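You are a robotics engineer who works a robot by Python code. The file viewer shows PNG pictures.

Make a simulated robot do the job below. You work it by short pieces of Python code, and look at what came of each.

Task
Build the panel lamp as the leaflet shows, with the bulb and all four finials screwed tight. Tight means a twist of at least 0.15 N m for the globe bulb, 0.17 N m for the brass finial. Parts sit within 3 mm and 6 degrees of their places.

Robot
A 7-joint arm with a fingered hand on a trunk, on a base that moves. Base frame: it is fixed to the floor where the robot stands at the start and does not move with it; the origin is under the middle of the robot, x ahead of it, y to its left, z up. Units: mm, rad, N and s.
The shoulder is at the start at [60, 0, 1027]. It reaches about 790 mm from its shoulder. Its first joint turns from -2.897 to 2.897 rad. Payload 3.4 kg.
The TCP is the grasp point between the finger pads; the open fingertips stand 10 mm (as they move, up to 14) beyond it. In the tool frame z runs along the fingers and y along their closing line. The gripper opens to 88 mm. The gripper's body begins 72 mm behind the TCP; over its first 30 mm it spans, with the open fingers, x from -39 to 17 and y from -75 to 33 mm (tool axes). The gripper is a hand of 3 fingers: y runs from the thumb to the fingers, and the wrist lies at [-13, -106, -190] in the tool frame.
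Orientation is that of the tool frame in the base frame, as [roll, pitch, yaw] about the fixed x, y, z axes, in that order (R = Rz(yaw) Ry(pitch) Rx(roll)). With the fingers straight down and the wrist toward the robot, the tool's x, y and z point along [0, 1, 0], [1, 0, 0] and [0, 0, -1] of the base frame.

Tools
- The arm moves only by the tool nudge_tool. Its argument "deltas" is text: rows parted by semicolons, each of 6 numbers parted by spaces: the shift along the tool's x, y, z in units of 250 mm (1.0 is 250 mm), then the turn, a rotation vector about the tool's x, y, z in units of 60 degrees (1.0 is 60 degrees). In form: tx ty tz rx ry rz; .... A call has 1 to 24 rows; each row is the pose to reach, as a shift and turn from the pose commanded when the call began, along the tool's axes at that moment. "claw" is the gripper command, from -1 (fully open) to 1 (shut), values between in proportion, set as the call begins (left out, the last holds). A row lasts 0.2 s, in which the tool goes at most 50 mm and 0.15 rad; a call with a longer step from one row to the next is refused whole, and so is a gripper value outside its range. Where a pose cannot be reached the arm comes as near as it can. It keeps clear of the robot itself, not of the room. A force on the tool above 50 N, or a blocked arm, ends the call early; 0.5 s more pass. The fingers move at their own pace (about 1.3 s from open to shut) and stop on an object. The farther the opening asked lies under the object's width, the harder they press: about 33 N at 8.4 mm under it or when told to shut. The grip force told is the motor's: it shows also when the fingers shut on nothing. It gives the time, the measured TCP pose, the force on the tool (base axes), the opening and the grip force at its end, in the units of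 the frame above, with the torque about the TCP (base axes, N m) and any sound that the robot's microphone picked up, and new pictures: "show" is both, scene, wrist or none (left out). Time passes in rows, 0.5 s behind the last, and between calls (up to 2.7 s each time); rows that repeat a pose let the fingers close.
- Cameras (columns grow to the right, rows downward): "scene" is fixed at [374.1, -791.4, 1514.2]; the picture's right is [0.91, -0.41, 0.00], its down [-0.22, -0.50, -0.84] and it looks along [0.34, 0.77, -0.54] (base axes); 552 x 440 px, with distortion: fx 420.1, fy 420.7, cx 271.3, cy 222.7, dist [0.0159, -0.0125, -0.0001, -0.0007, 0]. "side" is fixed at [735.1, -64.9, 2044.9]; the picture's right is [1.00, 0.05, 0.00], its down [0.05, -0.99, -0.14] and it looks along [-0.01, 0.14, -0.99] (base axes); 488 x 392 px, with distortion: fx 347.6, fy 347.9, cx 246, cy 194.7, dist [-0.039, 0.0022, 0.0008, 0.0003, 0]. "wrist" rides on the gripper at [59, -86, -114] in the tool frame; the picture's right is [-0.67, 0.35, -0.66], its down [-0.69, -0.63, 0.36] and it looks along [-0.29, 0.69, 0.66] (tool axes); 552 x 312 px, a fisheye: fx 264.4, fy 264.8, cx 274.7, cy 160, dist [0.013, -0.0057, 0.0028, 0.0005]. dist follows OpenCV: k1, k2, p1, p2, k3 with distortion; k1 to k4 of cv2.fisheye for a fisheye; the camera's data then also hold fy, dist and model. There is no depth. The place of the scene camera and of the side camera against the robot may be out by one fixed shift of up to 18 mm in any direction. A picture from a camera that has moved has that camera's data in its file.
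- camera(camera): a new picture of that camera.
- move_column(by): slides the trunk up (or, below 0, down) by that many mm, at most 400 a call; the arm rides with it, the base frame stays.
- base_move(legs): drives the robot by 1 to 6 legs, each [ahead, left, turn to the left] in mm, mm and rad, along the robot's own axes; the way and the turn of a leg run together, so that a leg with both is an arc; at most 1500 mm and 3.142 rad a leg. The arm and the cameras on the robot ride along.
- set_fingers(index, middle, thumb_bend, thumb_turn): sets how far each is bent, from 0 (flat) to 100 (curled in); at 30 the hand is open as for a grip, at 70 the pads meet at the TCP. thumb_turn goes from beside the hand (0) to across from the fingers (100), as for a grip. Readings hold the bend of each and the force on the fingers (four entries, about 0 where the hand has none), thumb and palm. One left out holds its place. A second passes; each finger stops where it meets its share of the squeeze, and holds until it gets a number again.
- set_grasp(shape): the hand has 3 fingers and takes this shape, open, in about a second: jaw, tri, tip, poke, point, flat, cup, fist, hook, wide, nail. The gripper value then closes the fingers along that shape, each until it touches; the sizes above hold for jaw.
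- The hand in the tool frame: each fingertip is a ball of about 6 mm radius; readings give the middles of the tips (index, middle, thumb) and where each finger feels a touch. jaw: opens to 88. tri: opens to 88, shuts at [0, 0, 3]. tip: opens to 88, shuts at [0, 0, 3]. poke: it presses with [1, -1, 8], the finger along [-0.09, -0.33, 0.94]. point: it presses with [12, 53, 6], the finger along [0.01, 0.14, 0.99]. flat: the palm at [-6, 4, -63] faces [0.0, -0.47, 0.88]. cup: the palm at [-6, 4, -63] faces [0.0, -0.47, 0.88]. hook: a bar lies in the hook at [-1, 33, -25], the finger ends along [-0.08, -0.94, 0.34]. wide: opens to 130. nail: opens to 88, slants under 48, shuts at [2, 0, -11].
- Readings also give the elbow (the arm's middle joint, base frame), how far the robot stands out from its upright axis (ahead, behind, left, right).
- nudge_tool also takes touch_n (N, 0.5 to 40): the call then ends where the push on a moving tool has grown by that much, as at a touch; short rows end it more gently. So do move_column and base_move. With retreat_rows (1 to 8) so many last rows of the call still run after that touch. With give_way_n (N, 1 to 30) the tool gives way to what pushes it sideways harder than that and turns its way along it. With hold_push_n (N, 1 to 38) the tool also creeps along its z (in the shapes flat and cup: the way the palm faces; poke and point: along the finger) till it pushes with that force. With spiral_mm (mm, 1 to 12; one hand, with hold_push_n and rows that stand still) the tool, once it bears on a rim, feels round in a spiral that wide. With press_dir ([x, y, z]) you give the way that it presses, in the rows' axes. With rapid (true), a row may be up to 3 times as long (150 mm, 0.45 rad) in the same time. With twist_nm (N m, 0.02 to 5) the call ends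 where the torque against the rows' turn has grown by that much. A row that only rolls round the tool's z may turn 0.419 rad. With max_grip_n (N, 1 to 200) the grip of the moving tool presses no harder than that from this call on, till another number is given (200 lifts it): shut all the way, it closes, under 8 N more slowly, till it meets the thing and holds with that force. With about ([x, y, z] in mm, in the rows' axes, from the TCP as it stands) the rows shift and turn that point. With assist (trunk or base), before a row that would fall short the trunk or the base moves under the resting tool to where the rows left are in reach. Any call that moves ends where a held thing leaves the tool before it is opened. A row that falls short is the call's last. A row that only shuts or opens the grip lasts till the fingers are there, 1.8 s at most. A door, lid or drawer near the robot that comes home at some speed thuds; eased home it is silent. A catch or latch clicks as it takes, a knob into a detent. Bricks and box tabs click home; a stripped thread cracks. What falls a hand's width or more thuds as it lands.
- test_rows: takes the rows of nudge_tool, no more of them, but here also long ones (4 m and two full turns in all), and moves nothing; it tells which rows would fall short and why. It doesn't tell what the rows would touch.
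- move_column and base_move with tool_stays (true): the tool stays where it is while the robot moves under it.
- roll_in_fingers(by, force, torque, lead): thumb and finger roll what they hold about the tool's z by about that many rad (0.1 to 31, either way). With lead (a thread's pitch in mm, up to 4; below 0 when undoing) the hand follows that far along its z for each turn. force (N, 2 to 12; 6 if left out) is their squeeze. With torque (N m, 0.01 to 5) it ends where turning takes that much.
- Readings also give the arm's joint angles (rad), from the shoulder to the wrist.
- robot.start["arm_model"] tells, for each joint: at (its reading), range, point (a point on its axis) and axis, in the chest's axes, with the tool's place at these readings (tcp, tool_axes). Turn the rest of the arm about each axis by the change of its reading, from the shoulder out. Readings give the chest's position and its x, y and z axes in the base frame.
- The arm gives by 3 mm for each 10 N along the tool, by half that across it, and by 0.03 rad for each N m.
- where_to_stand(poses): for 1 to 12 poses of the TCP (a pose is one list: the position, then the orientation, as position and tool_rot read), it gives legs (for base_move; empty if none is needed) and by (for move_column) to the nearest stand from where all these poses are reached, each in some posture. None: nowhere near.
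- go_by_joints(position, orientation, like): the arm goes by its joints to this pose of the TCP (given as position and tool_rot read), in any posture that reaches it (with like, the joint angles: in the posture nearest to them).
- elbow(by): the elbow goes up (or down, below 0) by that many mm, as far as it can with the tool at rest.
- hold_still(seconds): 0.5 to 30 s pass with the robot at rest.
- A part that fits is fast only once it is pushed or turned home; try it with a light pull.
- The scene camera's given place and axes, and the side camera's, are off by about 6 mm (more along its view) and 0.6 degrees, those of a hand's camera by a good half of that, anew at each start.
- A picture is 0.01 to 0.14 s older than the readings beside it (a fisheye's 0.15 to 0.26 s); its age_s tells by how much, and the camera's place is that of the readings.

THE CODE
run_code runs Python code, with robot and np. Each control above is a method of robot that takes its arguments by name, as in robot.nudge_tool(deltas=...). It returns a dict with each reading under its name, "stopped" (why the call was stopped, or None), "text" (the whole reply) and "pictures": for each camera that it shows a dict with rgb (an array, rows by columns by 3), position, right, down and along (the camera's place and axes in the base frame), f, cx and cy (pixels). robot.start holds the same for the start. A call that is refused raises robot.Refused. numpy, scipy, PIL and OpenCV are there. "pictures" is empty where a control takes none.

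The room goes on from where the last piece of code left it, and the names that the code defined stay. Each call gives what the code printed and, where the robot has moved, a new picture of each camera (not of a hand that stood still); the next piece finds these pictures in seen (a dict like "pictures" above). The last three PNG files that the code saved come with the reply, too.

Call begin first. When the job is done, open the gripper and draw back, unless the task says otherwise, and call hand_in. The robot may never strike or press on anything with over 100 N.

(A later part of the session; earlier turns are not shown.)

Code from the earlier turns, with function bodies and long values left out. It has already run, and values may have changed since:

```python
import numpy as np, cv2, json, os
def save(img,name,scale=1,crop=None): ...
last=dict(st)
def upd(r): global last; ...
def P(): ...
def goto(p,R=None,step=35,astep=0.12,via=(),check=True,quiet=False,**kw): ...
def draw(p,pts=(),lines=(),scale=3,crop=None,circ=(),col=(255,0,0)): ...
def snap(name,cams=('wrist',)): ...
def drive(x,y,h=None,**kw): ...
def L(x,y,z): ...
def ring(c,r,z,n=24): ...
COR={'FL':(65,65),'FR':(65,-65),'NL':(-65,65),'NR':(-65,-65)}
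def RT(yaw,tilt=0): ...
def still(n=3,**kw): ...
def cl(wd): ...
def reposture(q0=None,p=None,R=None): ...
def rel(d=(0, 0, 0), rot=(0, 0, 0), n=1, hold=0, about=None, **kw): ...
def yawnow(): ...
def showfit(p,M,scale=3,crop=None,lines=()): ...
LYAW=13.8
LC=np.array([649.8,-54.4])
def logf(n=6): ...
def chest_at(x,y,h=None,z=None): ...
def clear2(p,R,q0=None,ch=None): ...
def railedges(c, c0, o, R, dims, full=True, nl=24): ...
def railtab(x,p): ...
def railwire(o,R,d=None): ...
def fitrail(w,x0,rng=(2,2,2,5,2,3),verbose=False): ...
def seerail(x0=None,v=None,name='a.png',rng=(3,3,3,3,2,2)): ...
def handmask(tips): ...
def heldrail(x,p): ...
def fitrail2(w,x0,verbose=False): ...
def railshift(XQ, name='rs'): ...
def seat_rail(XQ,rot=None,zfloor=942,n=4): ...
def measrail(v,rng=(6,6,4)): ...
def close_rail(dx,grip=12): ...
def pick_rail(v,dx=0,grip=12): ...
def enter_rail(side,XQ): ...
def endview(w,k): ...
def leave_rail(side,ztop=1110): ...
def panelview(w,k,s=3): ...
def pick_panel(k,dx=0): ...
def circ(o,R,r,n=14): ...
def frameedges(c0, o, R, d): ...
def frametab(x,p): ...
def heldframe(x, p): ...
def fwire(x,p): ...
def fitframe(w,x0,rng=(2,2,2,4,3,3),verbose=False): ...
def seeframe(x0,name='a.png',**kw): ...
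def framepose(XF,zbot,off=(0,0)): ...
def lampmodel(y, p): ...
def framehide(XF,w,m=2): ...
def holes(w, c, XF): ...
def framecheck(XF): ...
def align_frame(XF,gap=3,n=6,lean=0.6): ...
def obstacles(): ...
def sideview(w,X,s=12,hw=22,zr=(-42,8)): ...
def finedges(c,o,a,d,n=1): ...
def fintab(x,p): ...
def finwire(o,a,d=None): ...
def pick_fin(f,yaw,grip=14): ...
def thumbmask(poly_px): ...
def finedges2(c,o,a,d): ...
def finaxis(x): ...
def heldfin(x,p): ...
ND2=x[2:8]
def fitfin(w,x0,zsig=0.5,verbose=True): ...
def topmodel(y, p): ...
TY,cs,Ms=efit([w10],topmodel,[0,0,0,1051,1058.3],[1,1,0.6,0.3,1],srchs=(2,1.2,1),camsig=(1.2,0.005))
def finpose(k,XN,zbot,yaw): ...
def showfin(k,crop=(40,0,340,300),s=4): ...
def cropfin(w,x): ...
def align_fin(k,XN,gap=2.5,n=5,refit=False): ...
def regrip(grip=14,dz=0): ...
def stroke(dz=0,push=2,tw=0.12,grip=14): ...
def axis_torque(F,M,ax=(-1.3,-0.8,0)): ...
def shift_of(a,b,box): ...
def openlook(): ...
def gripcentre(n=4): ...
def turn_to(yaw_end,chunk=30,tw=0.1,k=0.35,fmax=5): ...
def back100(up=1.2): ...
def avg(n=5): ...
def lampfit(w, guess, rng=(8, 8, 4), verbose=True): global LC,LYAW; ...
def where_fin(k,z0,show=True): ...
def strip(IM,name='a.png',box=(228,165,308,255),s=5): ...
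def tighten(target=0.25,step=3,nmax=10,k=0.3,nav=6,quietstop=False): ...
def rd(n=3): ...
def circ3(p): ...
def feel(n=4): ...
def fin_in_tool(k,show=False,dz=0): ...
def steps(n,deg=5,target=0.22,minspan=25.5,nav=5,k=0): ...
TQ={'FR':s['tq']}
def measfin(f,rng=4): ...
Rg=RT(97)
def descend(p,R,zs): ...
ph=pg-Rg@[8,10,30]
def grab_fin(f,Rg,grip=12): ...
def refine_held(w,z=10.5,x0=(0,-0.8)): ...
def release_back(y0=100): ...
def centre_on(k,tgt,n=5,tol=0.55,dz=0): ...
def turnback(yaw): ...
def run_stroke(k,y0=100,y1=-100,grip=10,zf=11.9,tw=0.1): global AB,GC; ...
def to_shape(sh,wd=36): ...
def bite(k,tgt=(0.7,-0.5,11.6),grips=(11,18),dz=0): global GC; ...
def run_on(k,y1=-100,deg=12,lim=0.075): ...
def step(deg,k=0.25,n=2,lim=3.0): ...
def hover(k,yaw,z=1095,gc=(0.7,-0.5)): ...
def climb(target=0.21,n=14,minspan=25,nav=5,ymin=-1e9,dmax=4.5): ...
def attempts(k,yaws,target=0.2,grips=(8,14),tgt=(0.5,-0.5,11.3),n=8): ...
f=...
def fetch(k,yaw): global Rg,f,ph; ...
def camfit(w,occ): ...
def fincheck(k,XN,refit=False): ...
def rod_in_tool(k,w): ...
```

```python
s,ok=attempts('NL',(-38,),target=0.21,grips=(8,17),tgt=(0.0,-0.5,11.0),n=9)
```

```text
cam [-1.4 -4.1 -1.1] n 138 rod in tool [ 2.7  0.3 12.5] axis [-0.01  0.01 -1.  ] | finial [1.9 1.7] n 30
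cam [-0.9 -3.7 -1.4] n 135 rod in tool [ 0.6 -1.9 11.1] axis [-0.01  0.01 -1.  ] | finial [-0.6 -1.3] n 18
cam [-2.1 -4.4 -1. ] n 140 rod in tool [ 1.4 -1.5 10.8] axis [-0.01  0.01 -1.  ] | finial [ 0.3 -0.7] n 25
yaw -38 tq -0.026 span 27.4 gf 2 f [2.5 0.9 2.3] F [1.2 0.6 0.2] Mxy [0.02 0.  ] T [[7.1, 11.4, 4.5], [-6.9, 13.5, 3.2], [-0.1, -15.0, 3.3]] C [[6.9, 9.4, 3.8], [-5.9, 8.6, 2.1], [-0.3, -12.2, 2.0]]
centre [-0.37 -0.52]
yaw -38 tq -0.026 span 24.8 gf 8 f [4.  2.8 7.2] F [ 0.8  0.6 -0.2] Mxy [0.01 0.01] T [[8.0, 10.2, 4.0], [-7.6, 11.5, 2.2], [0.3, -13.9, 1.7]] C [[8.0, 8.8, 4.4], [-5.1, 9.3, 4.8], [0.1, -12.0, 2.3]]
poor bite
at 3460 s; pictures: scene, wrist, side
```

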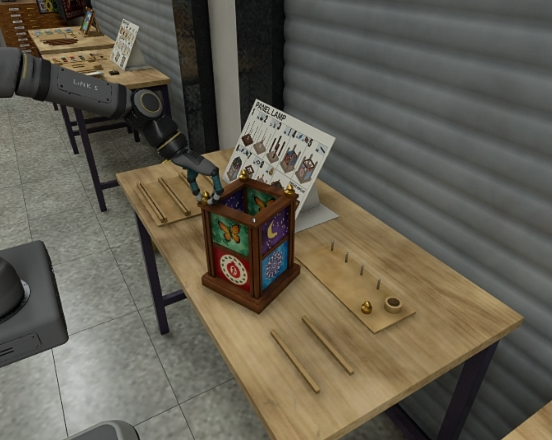

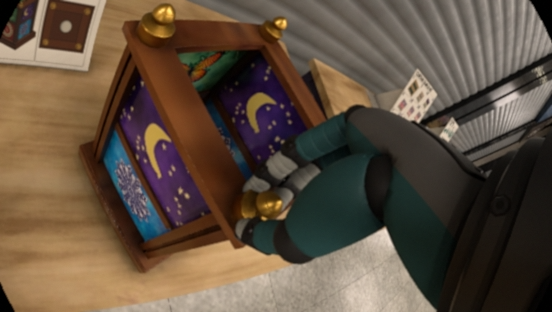

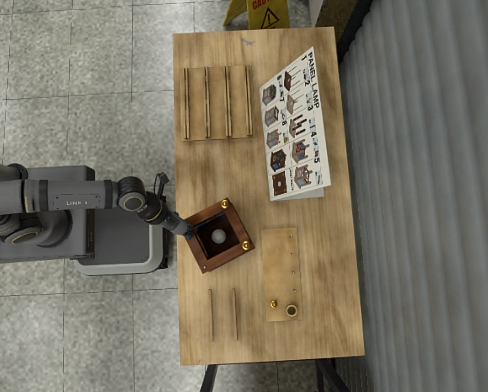

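```python
CPRI=np.array([-1.2,-3.5,-1.3])
s,ok=attempts('NL',(-48,-30),target=0.21,grips=(8,17),tgt=(0.2,-0.5,11.1),n=9)
```

```text
cam [-1.8 -4.5 -1.5] n 146 rod in tool [ 1.1 -2.  11.4] axis [-0.01  0.   -1.  ] | finial [ 0.3 -0.8] n 33
yaw -48 tq -0.002 span 30.8 gf 3 f [0.9 1.8 3.2] F [-0.4  0.4  0.1] Mxy [-0.02  0.  ] T [[6.7, 14.2, 3.7], [-8.4, 13.1, 2.8], [0.1, -17.1, 3.6]] C [[5.2, 11.3, 2.7], [-3.9, 10.0, 3.0], [0.3, -11.8, 0.9]]
centre [ 1.15 -0.46]
yaw -48 tq -0.031 span 29.7 gf 6 f [1.7 2.9 5.6] F [-1.1  0.3  0.3] Mxy [0.01 0.  ] T [[8.0, 15.6, 3.4], [-8.0, 12.0, 2.7], [-0.5, -15.9, 3.5]] C [[4.7, 11.0, 3.2], [-5.0, 10.5, 3.3], [0.6, -12.3, 1.6]]
yaw -48 tq -0.015 span 27.7 gf 12 f [ 5.4  6.8 13.1] F [-1.7  0.6  0. ] Mxy [-0.04 -0.01] T [[7.7, 13.8, 3.6], [-7.3, 11.3, 2.5], [0.8, -15.2, 2.5]] C [[4.9, 10.8, 2.9], [-4.6, 9.3, 5.0], [-0.1, -12.1, 1.7]]
yaw -48 tq 0.018 span 27.7 gf 12 f [ 4.7  5.5 11.9] F [-1.7  1.3  0.2] Mxy [-0.04 -0.01] T [[7.7, 13.8, 3.6], [-7.4, 11.4, 2.2], [1.2, -15.1, 1.6]] C [[4.8, 11.4, 3.2], [-5.2, 9.3, 4.0], [0.1, -12.0, 1.0]]
yaw -52 tq 0.024 span 27.1 gf 17 f [ 7.5  8.  17.2] F [-1.4  2.2  0.1] Mxy [-0.06 -0.  ] T [[7.0, 13.4, 2.7], [-8.2, 11.1, 2.7], [-1.3, -14.8, 1.8]] C [[6.3, 11.5, 2.8], [-6.2, 9.0, 4.1], [-1.0, -10.8, 0.8]]
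yaw -57 tq 0.057 span 26.6 gf 17 f [ 6.9  6.3 16.5] F [-2.2  2.3  0. ] Mxy [-0.03  0.01] T [[7.0, 13.4, 2.7], [-8.2, 11.1, 2.7], [-0.3, -14.3, 1.7]] C [[5.8, 10.6, 2.9], [-6.0, 8.1, 3.3], [-0.2, -10.9, 1.0]]
yaw -61 tq 0.098 span 26.9 gf 17 f [ 7.3  6.3 16.2] F [-2.5  0.6  0.1] Mxy [-0.05 -0.01] T [[7.0, 13.4, 2.7], [-8.2, 11.1, 2.7], [-1.7, -14.6, 2.5]] C [[6.0, 10.9, 3.1], [-6.3, 8.1, 2.9], [0.1, -10.8, 1.1]]
yaw -66 tq 0.119 span 27.1 gf 17 f [ 8.5  6.3 17.4] F [-3.6 -0.3  0.1] Mxy [-0.05  0.03] T [[7.5, 14.1, 3.4], [-8.2, 11.1, 2.7], [-1.3, -14.5, 2.5]] C [[6.2, 11.1, 2.9], [-5.8, 8.1, 2.8], [0.3, -11.2, 0.8]]
yaw -70 tq 0.145 span 26.3 gf 17 f [ 9.4  5.6 17.4] F [-4.4 -0.2 -0.1] Mxy [-0.07 -0.  ] T [[7.5, 14.6, 3.8], [-7.9, 10.2, 4.0], [0.4, -13.9, 2.6]] C [[6.5, 11.0, 2.1], [-5.0, 7.7, 3.8], [1.3, -10.8, 0.8]]
yaw -75 tq 0.201 span 26.1 gf 17 f [ 9.9  7.  18.5] F [-4.2  0.4 -0. ] Mxy [-0.09  0.02] T [[6.5, 14.4, 3.4], [-8.0, 10.0, 3.9], [0.4, -13.9, 2.6]] C [[5.9, 11.2, 3.1], [-5.1, 7.3, 5.6], [0.8, -10.9, 0.9]]
yaw -77 tq 0.154 span 24.3 gf 17 f [11.3  4.  17.9] F [-4.7  2.1  0.1] Mxy [-0.05  0.02] T [[8.6, 13.3, 3.5], [-8.0, 7.5, 1.9], [0.4, -13.9, 2.6]] C [[6.8, 10.9, 3.0], [-5.0, 6.1, 1.8], [1.2, -10.7, 0.7]]
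best 0.201
cam [-1.9 -4.9 -1.9] n 128 rod in tool [ 3.  -0.2 12.7] axis [-0.01  0.01 -1.  ] | finial [2.4 1. ] n 30
cam [-1.1 -5.4 -2.3] n 126 rod in tool [ 0.5 -1.3 11.4] axis [-0.01  0.01 -1.  ] | finial [-0.  -0.3] n 22
yaw -30 tq -0.000 span 30.7 gf 3 f [0.9 2.5 2.9] F [-0.2 -1.   0.2] Mxy [-0.01  0.01] T [[7.1, 14.1, 3.3], [-6.6, 13.3, 3.2], [-0.2, -17.0, 2.1]] C [[6.0, 10.0, 1.8], [-4.8, 8.7, 2.9], [1.1, -13.3, 2.1]]
centre [ 1.46 -1.08]
yaw -30 tq 0.019 span 30.5 gf 6 f [2.1 3.  5.6] F [-0.6 -0.5  0.4] Mxy [-0.    0.01] T [[8.3, 14.1, 4.7], [-7.9, 12.7, 3.9], [-0.1, -17.1, 2.2]] C [[6.3, 10.0, 2.4], [-6.0, 8.9, 3.6], [1.0, -12.0, 2.9]]
yaw -30 tq 0.034 span 27.9 gf 17 f [ 8.6 10.8 17.1] F [-1.1 -2.1  0.1] Mxy [-0.02 -0.01] T [[7.1, 13.0, 2.8], [-5.4, 11.7, 4.1], [-0.2, -15.6, 2.0]] C [[5.9, 10.1, 1.9], [-4.7, 8.8, 4.1], [0.7, -12.1, 1.7]]
yaw -30 tq 0.044 span 27.9 gf 17 f [ 8.7 10.4 17.2] F [-1.5 -2.3  0.1] Mxy [-0.01 -0.04] T [[7.1, 13.0, 2.8], [-5.4, 11.7, 4.1], [-0.2, -15.6, 2.0]] C [[6.0, 10.1, 2.3], [-4.8, 8.9, 4.2], [1.1, -12.0, 1.7]]
yaw -34 tq 0.083 span 27.6 gf 18 f [ 7.7  9.5 15.4] F [1.9 0.6 0.8] Mxy [-0.04 -0.  ] T [[8.3, 12.8, 2.9], [-7.2, 11.9, 3.7], [1.8, -15.3, 1.8]] C [[6.7, 9.8, 2.8], [-6.1, 8.8, 4.1], [0.8, -12.2, 1.8]]
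yaw -39 tq 0.022 span 26.5 gf 12 f [ 5.6  6.7 10.4] F [1.3 0.6 0.8] Mxy [-0.05 -0.01] T [[7.8, 11.9, 3.0], [-8.3, 12.3, 4.8], [0.5, -14.4, 2.5]] C [[6.6, 10.1, 3.6], [-5.5, 10.1, 5.9], [0.0, -12.1, 1.7]]
slip
best 0.083
at 3529 s; pictures: scene, wrist, side
```

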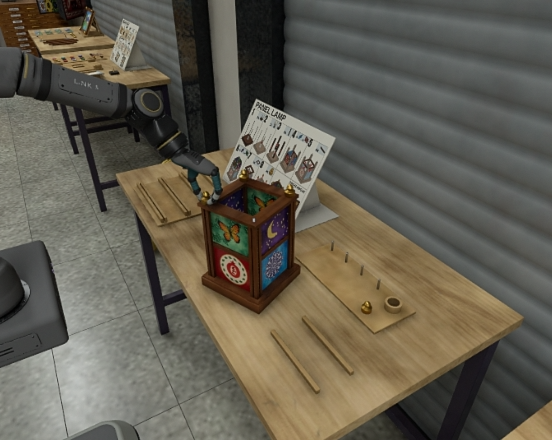

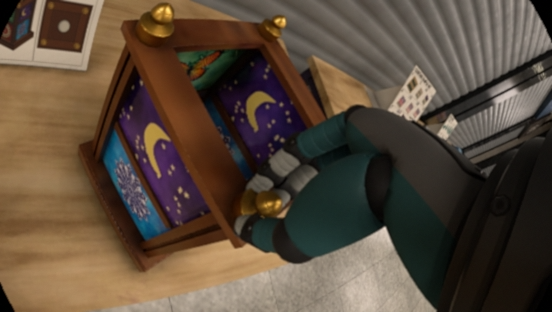

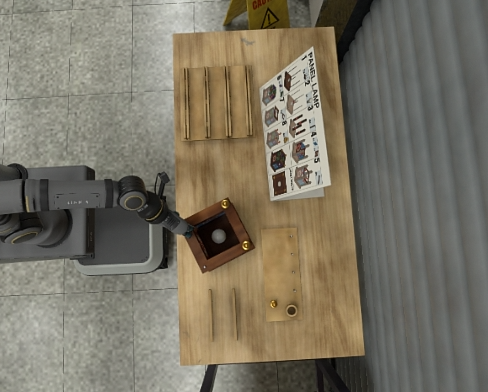

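```python
TQ['NL']=0.2
still(5,claw=cl(38)); print(last['mean force'],last['finger forces'])
rel([0,0,35],n=5,touch_n=3); DONE=['FR','FL','NL']
turnback(-60)
upd(robot.hold_still(seconds=0.5)); w=snap('lf')
LCs,LYs=LC.copy(),LYAW
w2,M=lampfit(w,[*LC,LYAW],rng=(5,5,3)); w2,M=lampfit(w,[*LC,LYAW],rng=(2,2,1))
r=upd(robot.set_grasp(shape='jaw')); still(5,claw=cl(40),max_grip_n=9)
goto(np.r_[P()[:2],1135],RT(-50),quiet=True); goto(np.r_[P()[:2],1135],RT(55),quiet=True)
drive(270,-170,touch_n=8); print(last['joint angles'])
fetch(3,55)
```

```text
[0.43, -0.03, -0.06] [0.0, 0.0, 0.1, 0.1, 0.0, 0.1]
t=3533 pos [563.4, -29.1, 1098.2] F [-0.3, -1.4, -0.3] M [0.03, -0.01, -0.01] w 38.0 gf 0.1 stop=None  
fit [-1.16  1.41 -1.44  1.04] +- [0.07 0.08 0.06 0.1 ] n 177 med 0.11 px
lamp [651.8  -51.36] 30.03724850462165 dz 1.0374763131062021
fit [ 0.   -0.    0.    1.04] +- [0.07 0.08 0.06 0.1 ] n 177 med 0.10 px
lamp [651.8  -51.36] 30.03769425349693 dz 1.0371477445700648
base [269.1, -174.0, 0.108] t=3548 pos [773.9, -149.1, 1134.7] F [-0.3, 0.2, -0.1] M [0.01, 0.01, -0.01] w 39.5 gf 0.1 stop=None
[-0.08, 0.251, -0.452, 1.538, 0.757, 1.216, -1.41]
t=3549 pos [845.3, -276.7, 1131.2] F [0.0, 0.7, 0.3] M [-0.01, 0.0, -0.01] w 39.5 gf 0.0 stop=None err [0.3 0.2 1.2] 0.007
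1020 {} [ 0.28  0.8  -0.43  1.13  0.99  1.32 -1.72] 1106.1
930 {} [ 0.3   0.93 -0.36  1.19  1.03  1.18 -1.86] 1106.1
867.7 {} [ 0.34  1.04 -0.3   1.19  1.08  1.08 -1.96] 1106.1
fit [ 845.1  -265.33  828.08] +- [0.33 0.19 0.53] n 66 med 0.11 px
[ 845.1  -265.33]
at 3562 s; pictures: scene, wrist, side, b.png
```

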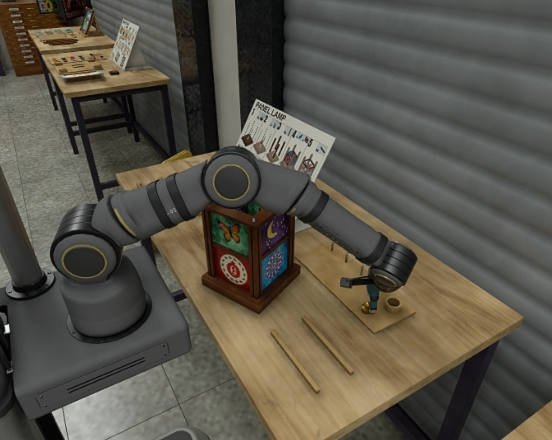

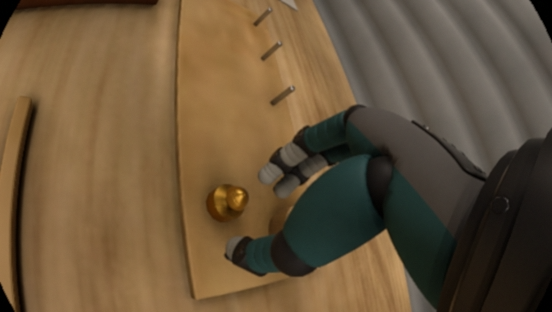

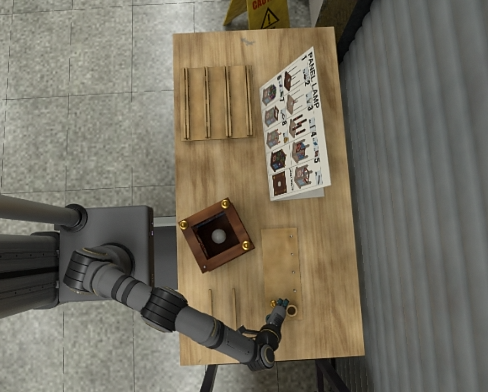

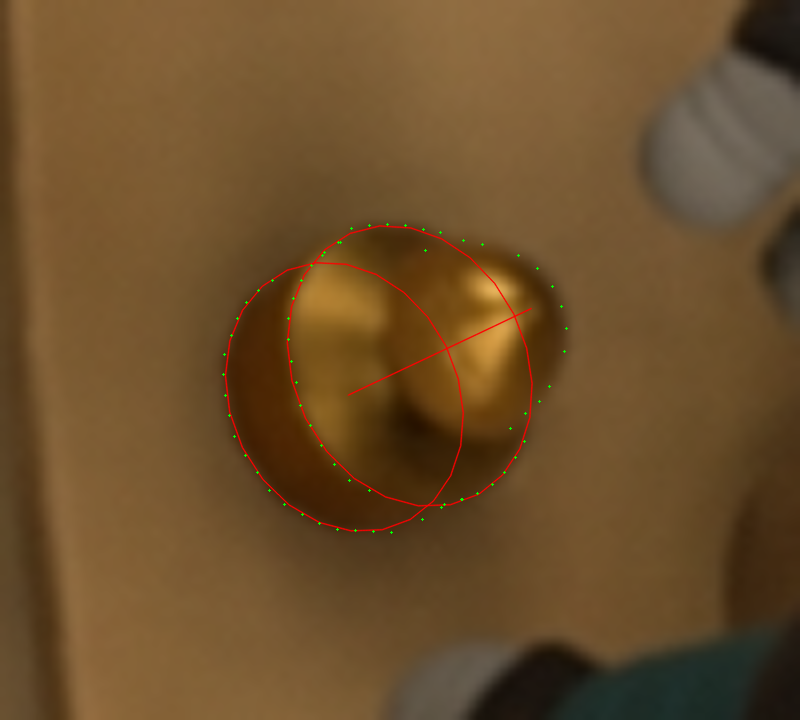

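```python
GX=np.array([-1.8,-0.5,0])
w=grab_fin(f,Rg,grip=10)
XN=refine_held(w,x0=(-0.8,-0.8)); print(XN); s=feel(4); print(circ3(s['C']),circ3(s['T']))
save(draw(w,lines=finwire(w['tcp']+w['R']@XN[:3],w['R']@finaxis(XN),ND2),scale=6,crop=(170,140,350,290)),'a.png')
```

```text
correct [-1.38 12.91 -3.9 ]
t=3563 pos [845.3, -263.9, 863.0] F [0.4, 0.2, 0.3] M [-0.04, -0.03, 0.01] w 39.5 gf 0.0 stop=None  
t=3564 pos [844.5, -265.5, 843.3] F [0.1, 0.2, -0.5] M [-0.01, 0.0, 0.0] w 35.4 gf 0.0 stop=None  
fit [ 845.8  -265.94  827.76] +- [0.24 0.21 0.3 ] n 37 med 0.07 px
left [0.47 0.73 0.  ]
t=3565 pos [844.9, -263.6, 842.6] F [0.3, -0.3, -0.4] M [-0.05, -0.02, -0.03] w 35.4 gf 0.0 stop=None  
t=3568 pos [843.4, -264.4, 839.1] F [0.2, 0.9, 1.2] M [0.02, 0.02, -0.03] w 35.5 gf 0.0 stop=stopped in row 8: the force on the tool changed by as much as was asked; the commanded pose now lies on the row's line, as far along as the tool got  ["stopped in row 8: the force on the tool changed by as much as was asked; the commanded pose now lies on the row's line, as far along as the tool got"]
[0.6, 0.0, 0.1, 0.1, 0.5, 0.0] [[7.8, 25.2, 9.8], None, [2.6, -26.7, 10.3]]
t=3568 pos [844.4, -264.2, 839.5] F [-0.2, -0.2, 0.0] M [-0.02, 0.02, 0.0] w 35.9 gf 0.0 stop=None  
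yaw 55 tq 0.003 span 29.6 gf 7 f [5.1 1.8 6.3] F [0.1 0.1 0.3] Mxy [-0. -0.] T [[4.7, 11.4, 4.1], [-9.6, 13.1, 3.9], [0.0, -17.4, 2.2]] C [[4.0, 9.0, 3.2], [-8.2, 8.8, 1.9], [-0.9, -12.9, 1.7]]
t=3576 pos [843.7, -263.2, 864.7] F [-0.1, -1.1, -0.3] M [0.0, 0.03, 0.0] w 15.4 gf 7.0 stop=None  
yaw 55 tq -0.006 span 29.2 gf 7 f [5.  1.8 6.3] F [-0.   0.1 -0.5] Mxy [0.02 0.01] T [[4.7, 11.4, 4.1], [-9.6, 13.1, 3.9], [-0.4, -17.0, 1.8]] C [[4.3, 8.9, 3.1], [-7.8, 8.8, 1.8], [-0.8, -13.1, 1.7]]
[-3.24 -1.79 10.5   4.26 -3.02]
yaw 55 tq -0.012 span 29.2 gf 7 f [5.  1.8 6.4] F [-0.2  0.1 -0.5] Mxy [0.01 0.01] T [[4.7, 11.4, 4.1], [-9.6, 13.1, 3.9], [-0.4, -17.0, 1.8]] C [[4.0, 9.4, 3.1], [-7.8, 9.2, 2.2], [-0.9, -13.2, 1.9]]
(array([-1.72, -1.22]), np.float64(12.03225900914726)) (array([-4.11, -1.68]), np.float64(15.765061260059113))
at 3579 s; pictures: scene, wrist, side, b.png, a.png
```

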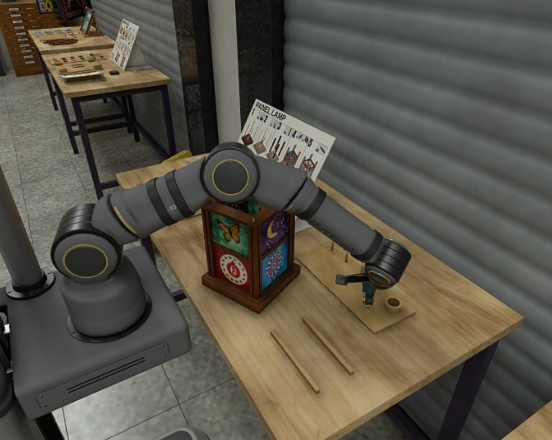

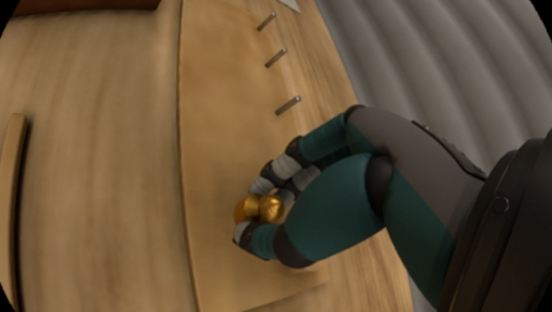

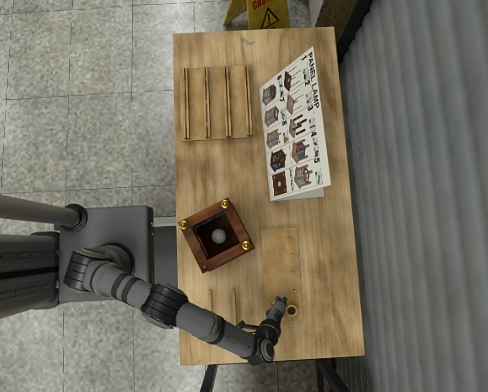

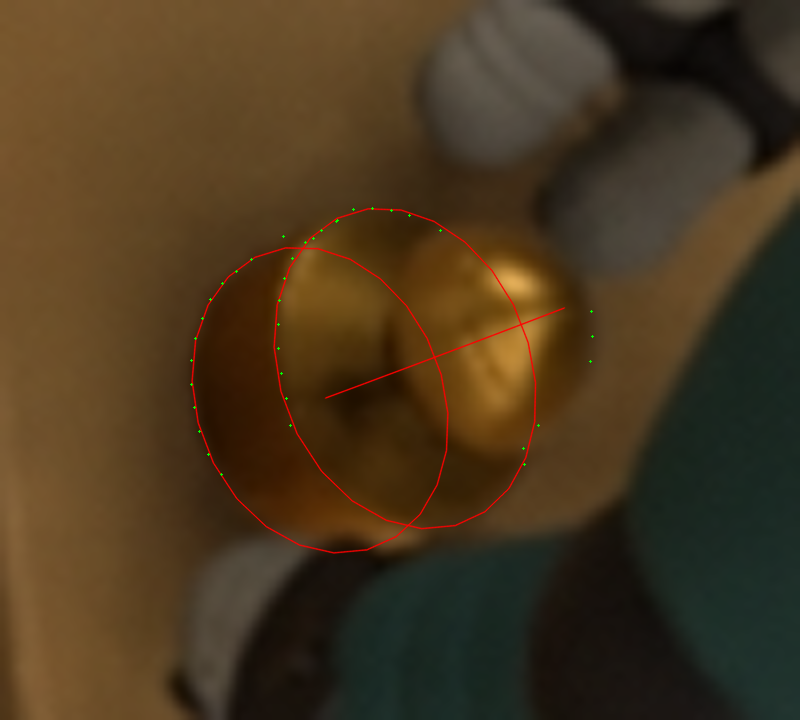

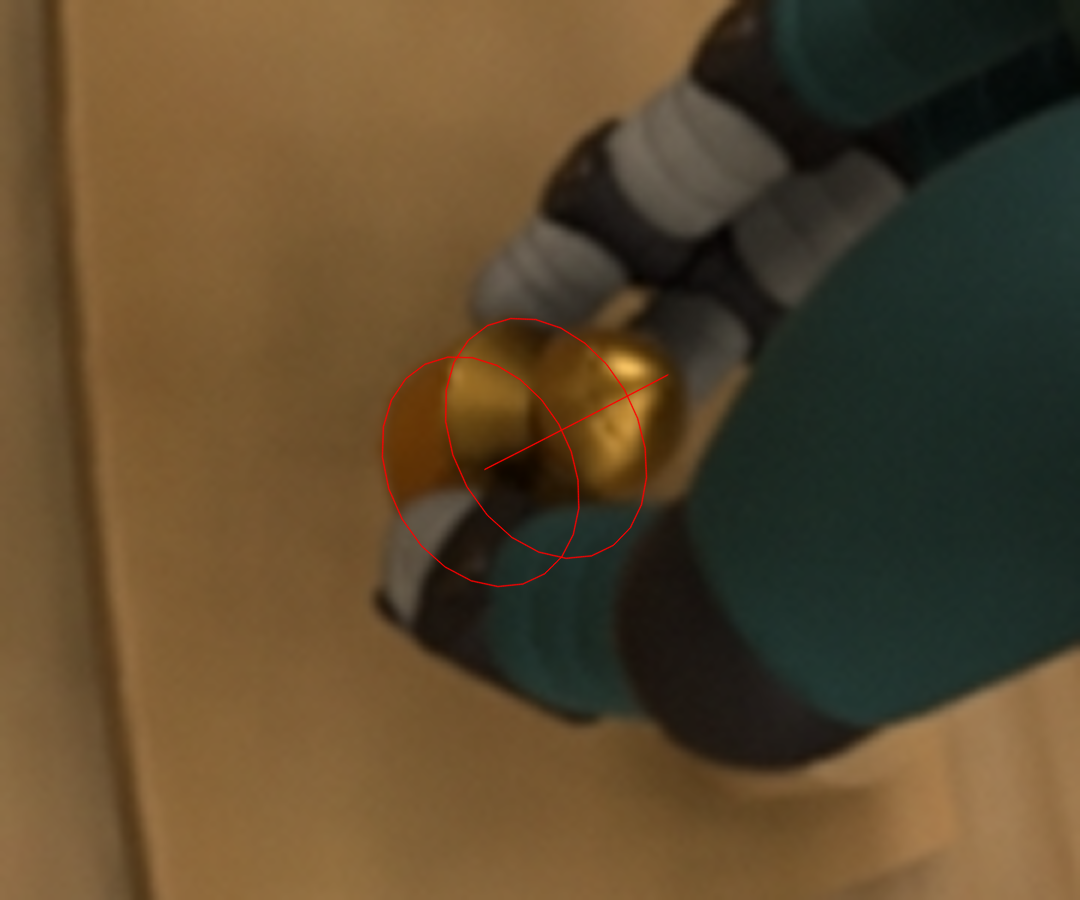

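```python
descend(ph,Rg,(930,1020,1135))
goto(np.r_[P()[:2],1135],RT(35),quiet=True)
drive(160,20)
XN=np.array([-3.0,-1.7,10.5,3.0,-1.5])
pt,Rt=finpose('NR',XN,1105,35)
goto(pt,Rt,via=[(np.r_[pt[:2],1135],Rt)]); reposture()
for yaw in (35,-20,-80,-135):
    p,R=finpose('NR',XN,1055,yaw); print(yaw,clear2(p,R,q0=[0.4+(yaw+25)/250,0.4,0,1.5,(yaw+25)/200,1.2,-(yaw+25)/55]))
goto(*finpose('NR',XN,1080,35),step=8,touch_n=2)
upd(robot.hold_still(seconds=0.5))
w=snap('nc'); print(refine_held(w,x0=(-3,-1.7))); s=feel(3)
CPRI=np.array([0,-0.5,-1.5]); CRNG=3.5
X2,e,rv=fincheck('NR',XN); showfin('NR',crop=(0,0,400,312),s=4)
```

```text
930 {} [ 0.31  0.93 -0.36  1.19  1.03  1.17 -1.85] 1106.6
1020 {} [ 0.31  0.79 -0.38  1.11  0.95  1.31 -1.71] 1106.6
1135 {} [ 0.34  0.79 -0.43  0.75  0.95  1.58 -1.45] 1105.9
base [157.2, 25.2, 0.104] t=3594 pos [737.8, -82.1, 1133.1] F [-0.6, -0.2, -0.9] M [0.01, 0.05, -0.02] w 15.6 gf 9.0 stop=None
t=3596 pos [624.3, -137.2, 1117.3] F [0.0, 0.2, -0.8] M [-0.04, -0.04, -0.02] w 14.8 gf 10.0 stop=None err [-3.1  0.1  1.7] 0.004
q [ 0.77  0.25  0.01  1.59  0.72  1.2  -1.5 ] e 0.00 path min [ 624.27 -137.2  1112.93] max [ 625.55 -136.12 1117.3 ]
t=3597 pos [624.6, -137.7, 1116.8] F [-0.4, 0.1, -0.3] M [0.03, 0.0, 0.03] w 14.8 gf 10.1 stop=None [0.717, 0.255, -0.056, 1.58, 0.738, 1.206, -1.504]
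35 ({'palm': '64 posts'}, 0.0, array([ 0.82,  0.3 ,  0.07,  1.68,  0.76,  1.07, -1.6 ]), 'elbow', array([ 304.,  -39., 1343.]))
-20 ({'palm': '64 posts'}, 0.0, array([ 0.5 ,  0.02, -0.06,  2.04,  0.24,  0.4 , -0.29]), 'elbow', array([ 255.,   14., 1365.]))
-80 ({'palm': '64 posts'}, 0.0, array([ 0.14,  0.2 , -0.14,  1.82, -0.76,  0.98,  1.63]), 'elbow', array([ 304.,   23., 1354.]))
-135 ({'palm': '64 posts'}, 0.0, array([ 0.15,  0.62, -0.19,  1.23, -0.48,  1.68,  2.18]), 'elbow', array([ 397.,   17., 1298.]))
t=3599 pos [627.3, -137.2, 1090.7] F [-0.3, 0.2, -0.8] M [0.02, 0.02, 0.01] w 14.8 gf 9.5 stop=None err [-0.1  0.1  0.1] 0.004
[-2.58 -2.19 10.5   3.2  -0.49]
yaw 35 tq 0.034 span 27.8 gf 10 f [6.3 4.4 9.5] F [-0.1  0.1 -0.3] Mxy [-0.01 -0.  ] T [[4.7, 11.4, 4.1], [-8.4, 11.9, 3.4], [0.2, -16.1, 3.1]] C [[4.0, 9.1, 3.0], [-7.0, 8.9, 2.8], [-1.2, -12.4, 2.2]]
cam [-0.26 -1.52  0.36] n 155 | need [  1.02   0.63 -22.81] turn [ 0.09 -0.46  0.  ]
at 3601 s; pictures: scene, wrist, side, a.png
```

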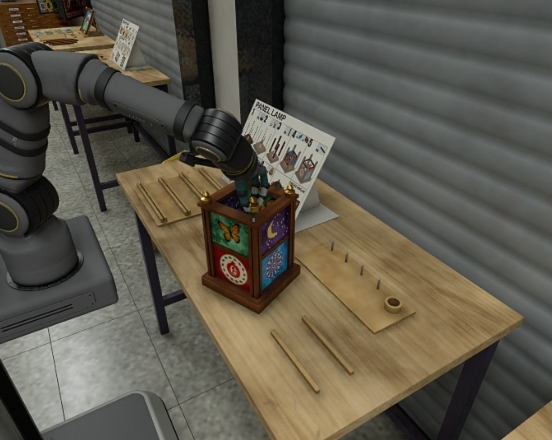

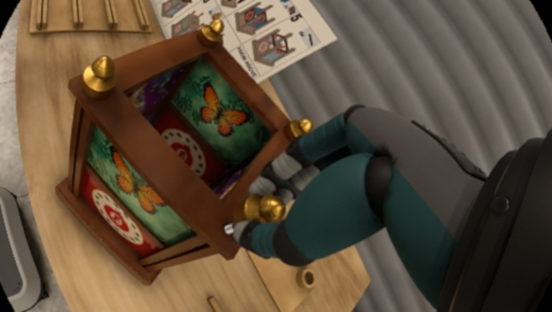

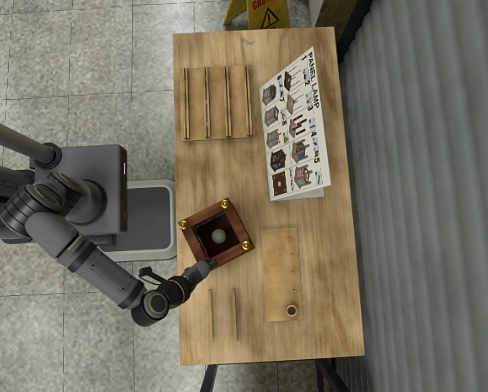

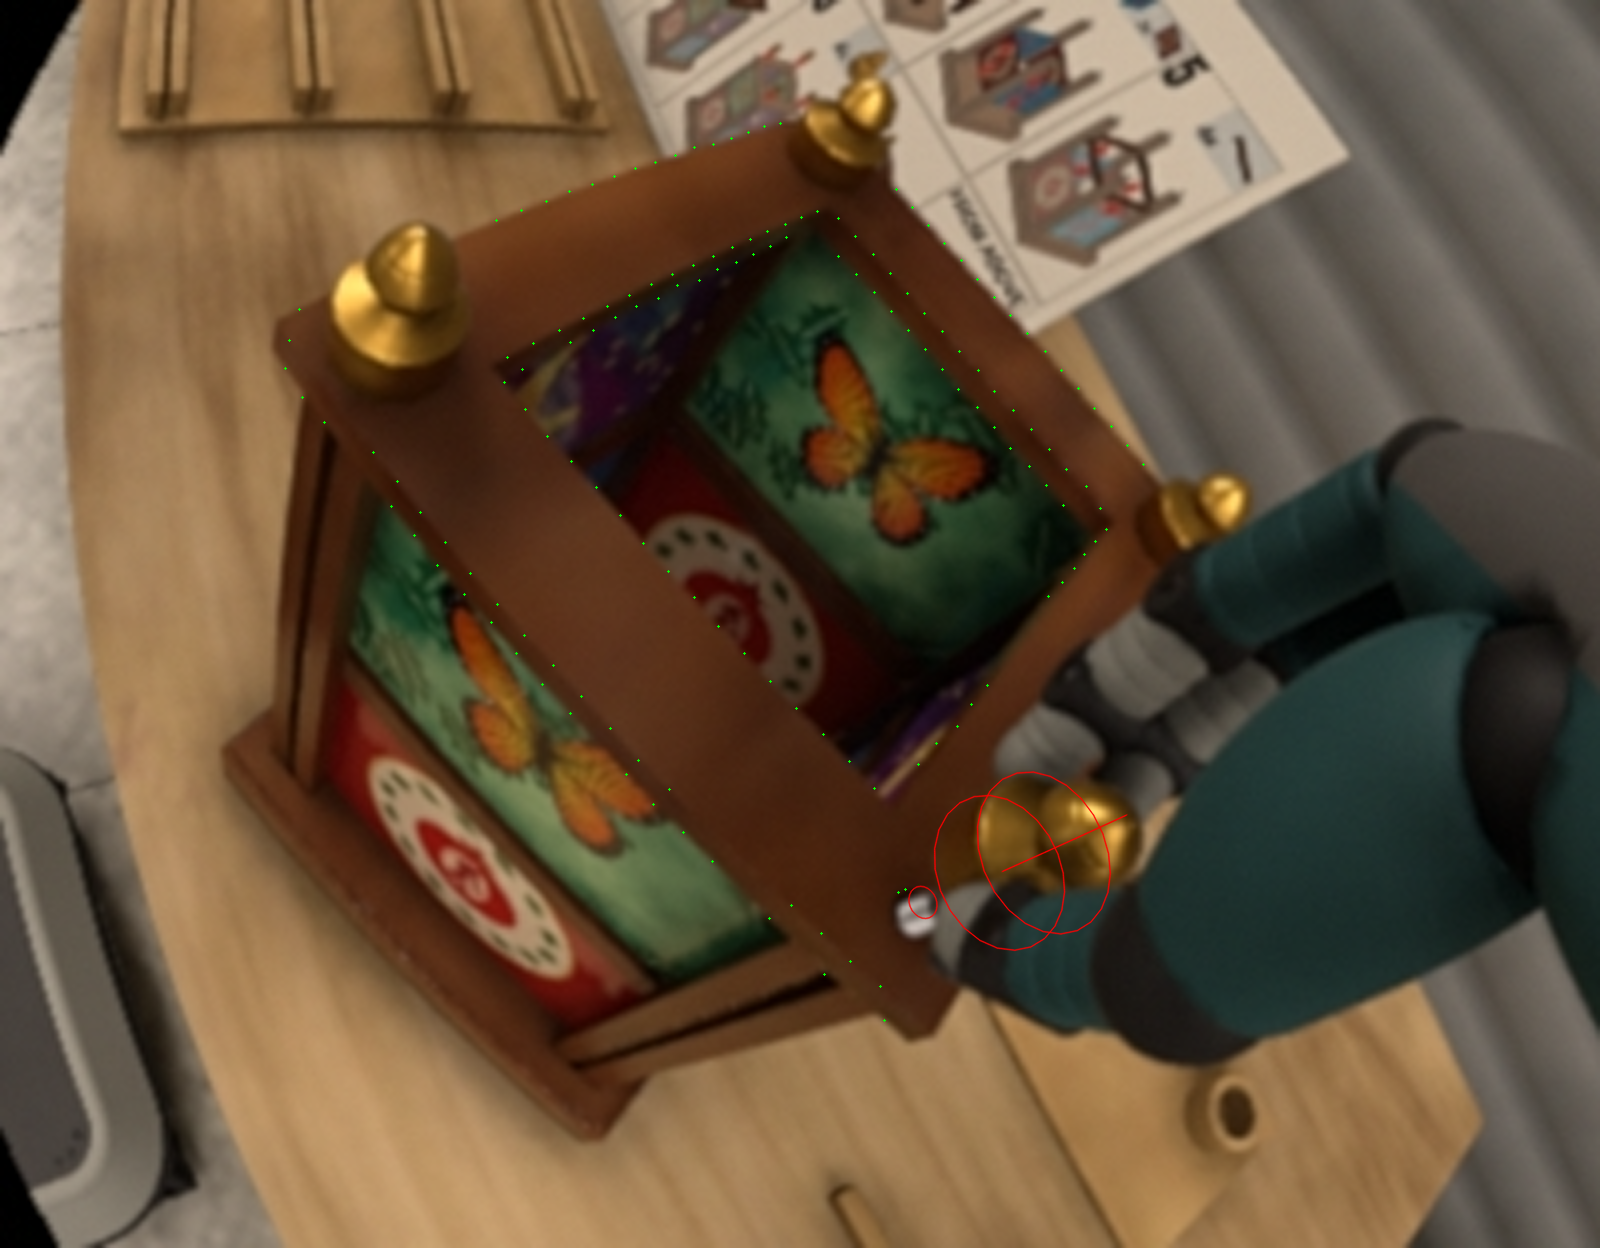

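```python
XN=np.array([-2.7,-2.0,10.5,3.0,-1.0]); CPRI=np.array([-0.3,-1.5,0]); CRNG=2.5
X2,e,rv=fincheck('NR',XN)
rel([e[0],e[1],5],rot=rv,n=2,hold=3,about=XN[:3])
X2,e,rv=fincheck('NR',XN)
c,M,b,a=fincheck.im; k='NR'
save(showfit(c,M,12,(200,185,290,265),lines=finwire(b,a,ND2)+[ring(L(*COR[k],0),2.75,TY[4]),ring(L(*COR[k],0),2.75,TY[3])]),'a.png')
```

```text
cam [-0.27 -1.5   0.42] n 153 | need [  1.45   0.58 -22.86] turn [-0.3  -0.75  0.  ]
t=3602 pos [627.9, -136.6, 1097.2] F [-0.3, -0.2, -0.4] M [0.0, 0.03, 0.03] w 14.8 gf 10.0 stop=None [-0.25, 0.06, -0.24] 
cam [ 0.19 -1.11 -2.12] n 151 | need [ -0.39  -0.51 -26.68] turn [-0.41  0.6   0.  ]
at 3602 s; pictures: scene, wrist, side, a.png
```

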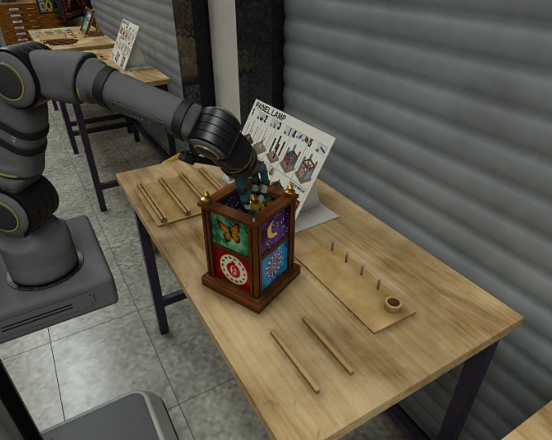

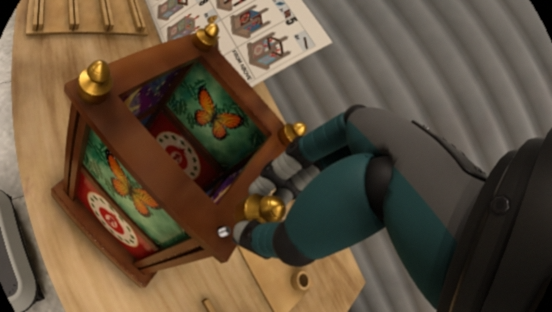

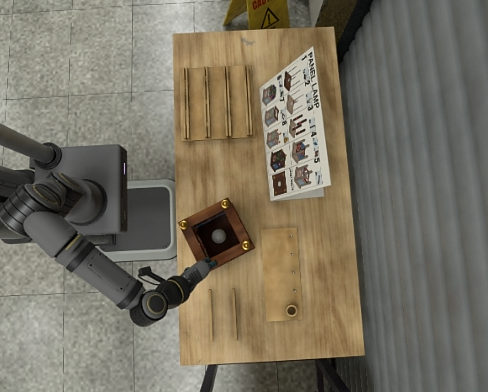

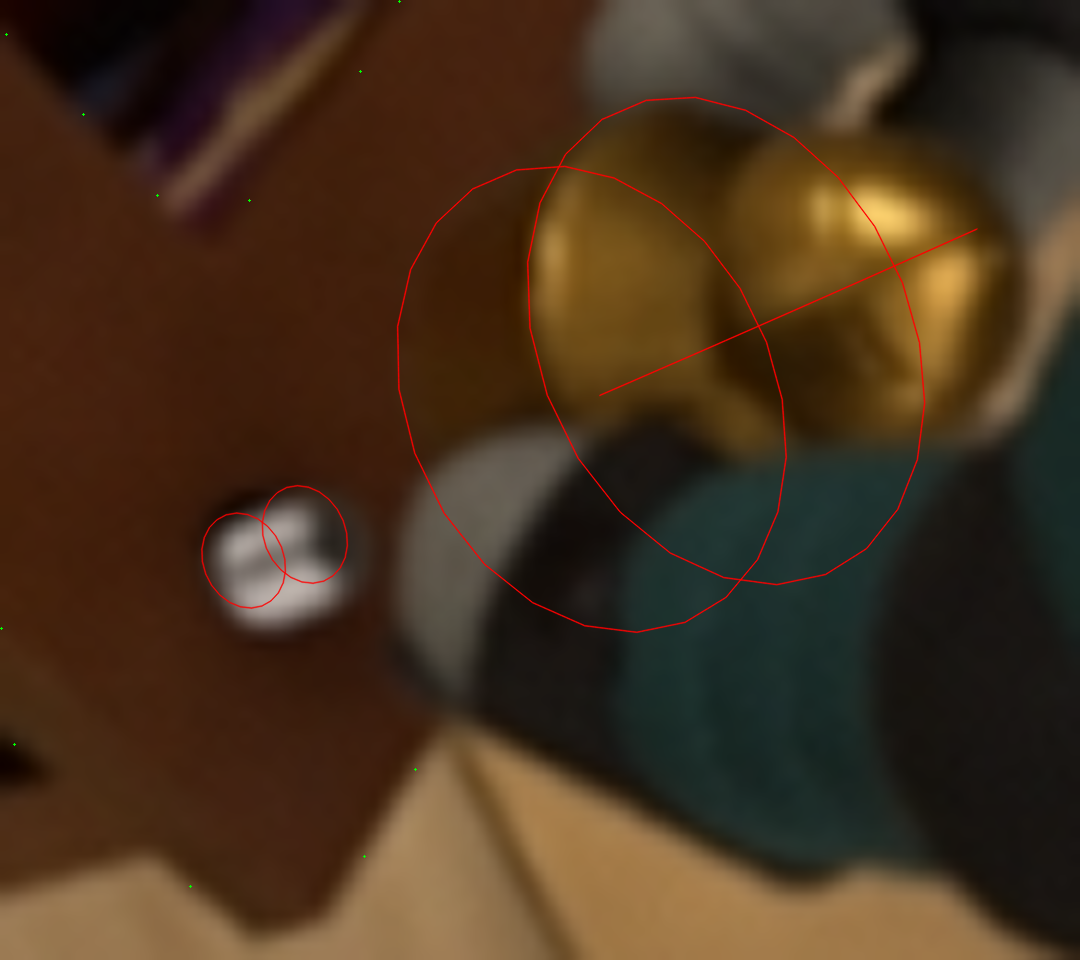

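```python
import inspect
print(P(), yawnow(), LC, LYAW, XN)
```

```text
[ 627.9 -136.6 1097.2] 34.96209511803254 [651.8  -51.36] 30.03769425349693 [-2.7 -2.  10.5  3.  -1. ]
at 3602 s; pictures: none, as the robot has not moved
```

```python
print(TY)
XN,e,rv=fincheck('NR',XN)
ok,XN,e=align_fin('NR',XN,gap=8)
print(ok,e,P())
showfin('NR',crop=(100,40,340,260),s=5)
c,M,b,a=fincheck.im
from PIL import Image
Image.fromarray(c['rgb'][40:260,100:340]).resize((1200,1100),Image.BICUBIC).save('b.png')
```

```text
[   0.58   -0.02    0.41 1051.09 1057.6 ]
cam [ 0.19 -1.14 -2.18] n 154 | need [ -0.39  -0.51 -26.64] turn [-0.42  0.6   0.  ]
cam [ 0.15 -1.1  -2.17] n 155 | need [ -0.37  -0.51 -26.66] turn [-0.41  0.61  0.  ]
t=3603 pos [628.5, -136.8, 1078.6] F [0.4, 0.2, -0.6] M [0.0, -0.02, 0.02] w 14.5 gf 10.1 stop=None [-0.27, -0.41, -0.52] 
cam [ 0.26 -1.13 -0.66] n 151 | need [ 0.01 -0.51 -9.02] turn [ 0.28 -0.32  0.  ]
True [ 0.01 -0.51 -9.02] [ 628.5 -136.8 1078.6]
at 3603 s; pictures: scene, wrist, side, a.png, b.png
```

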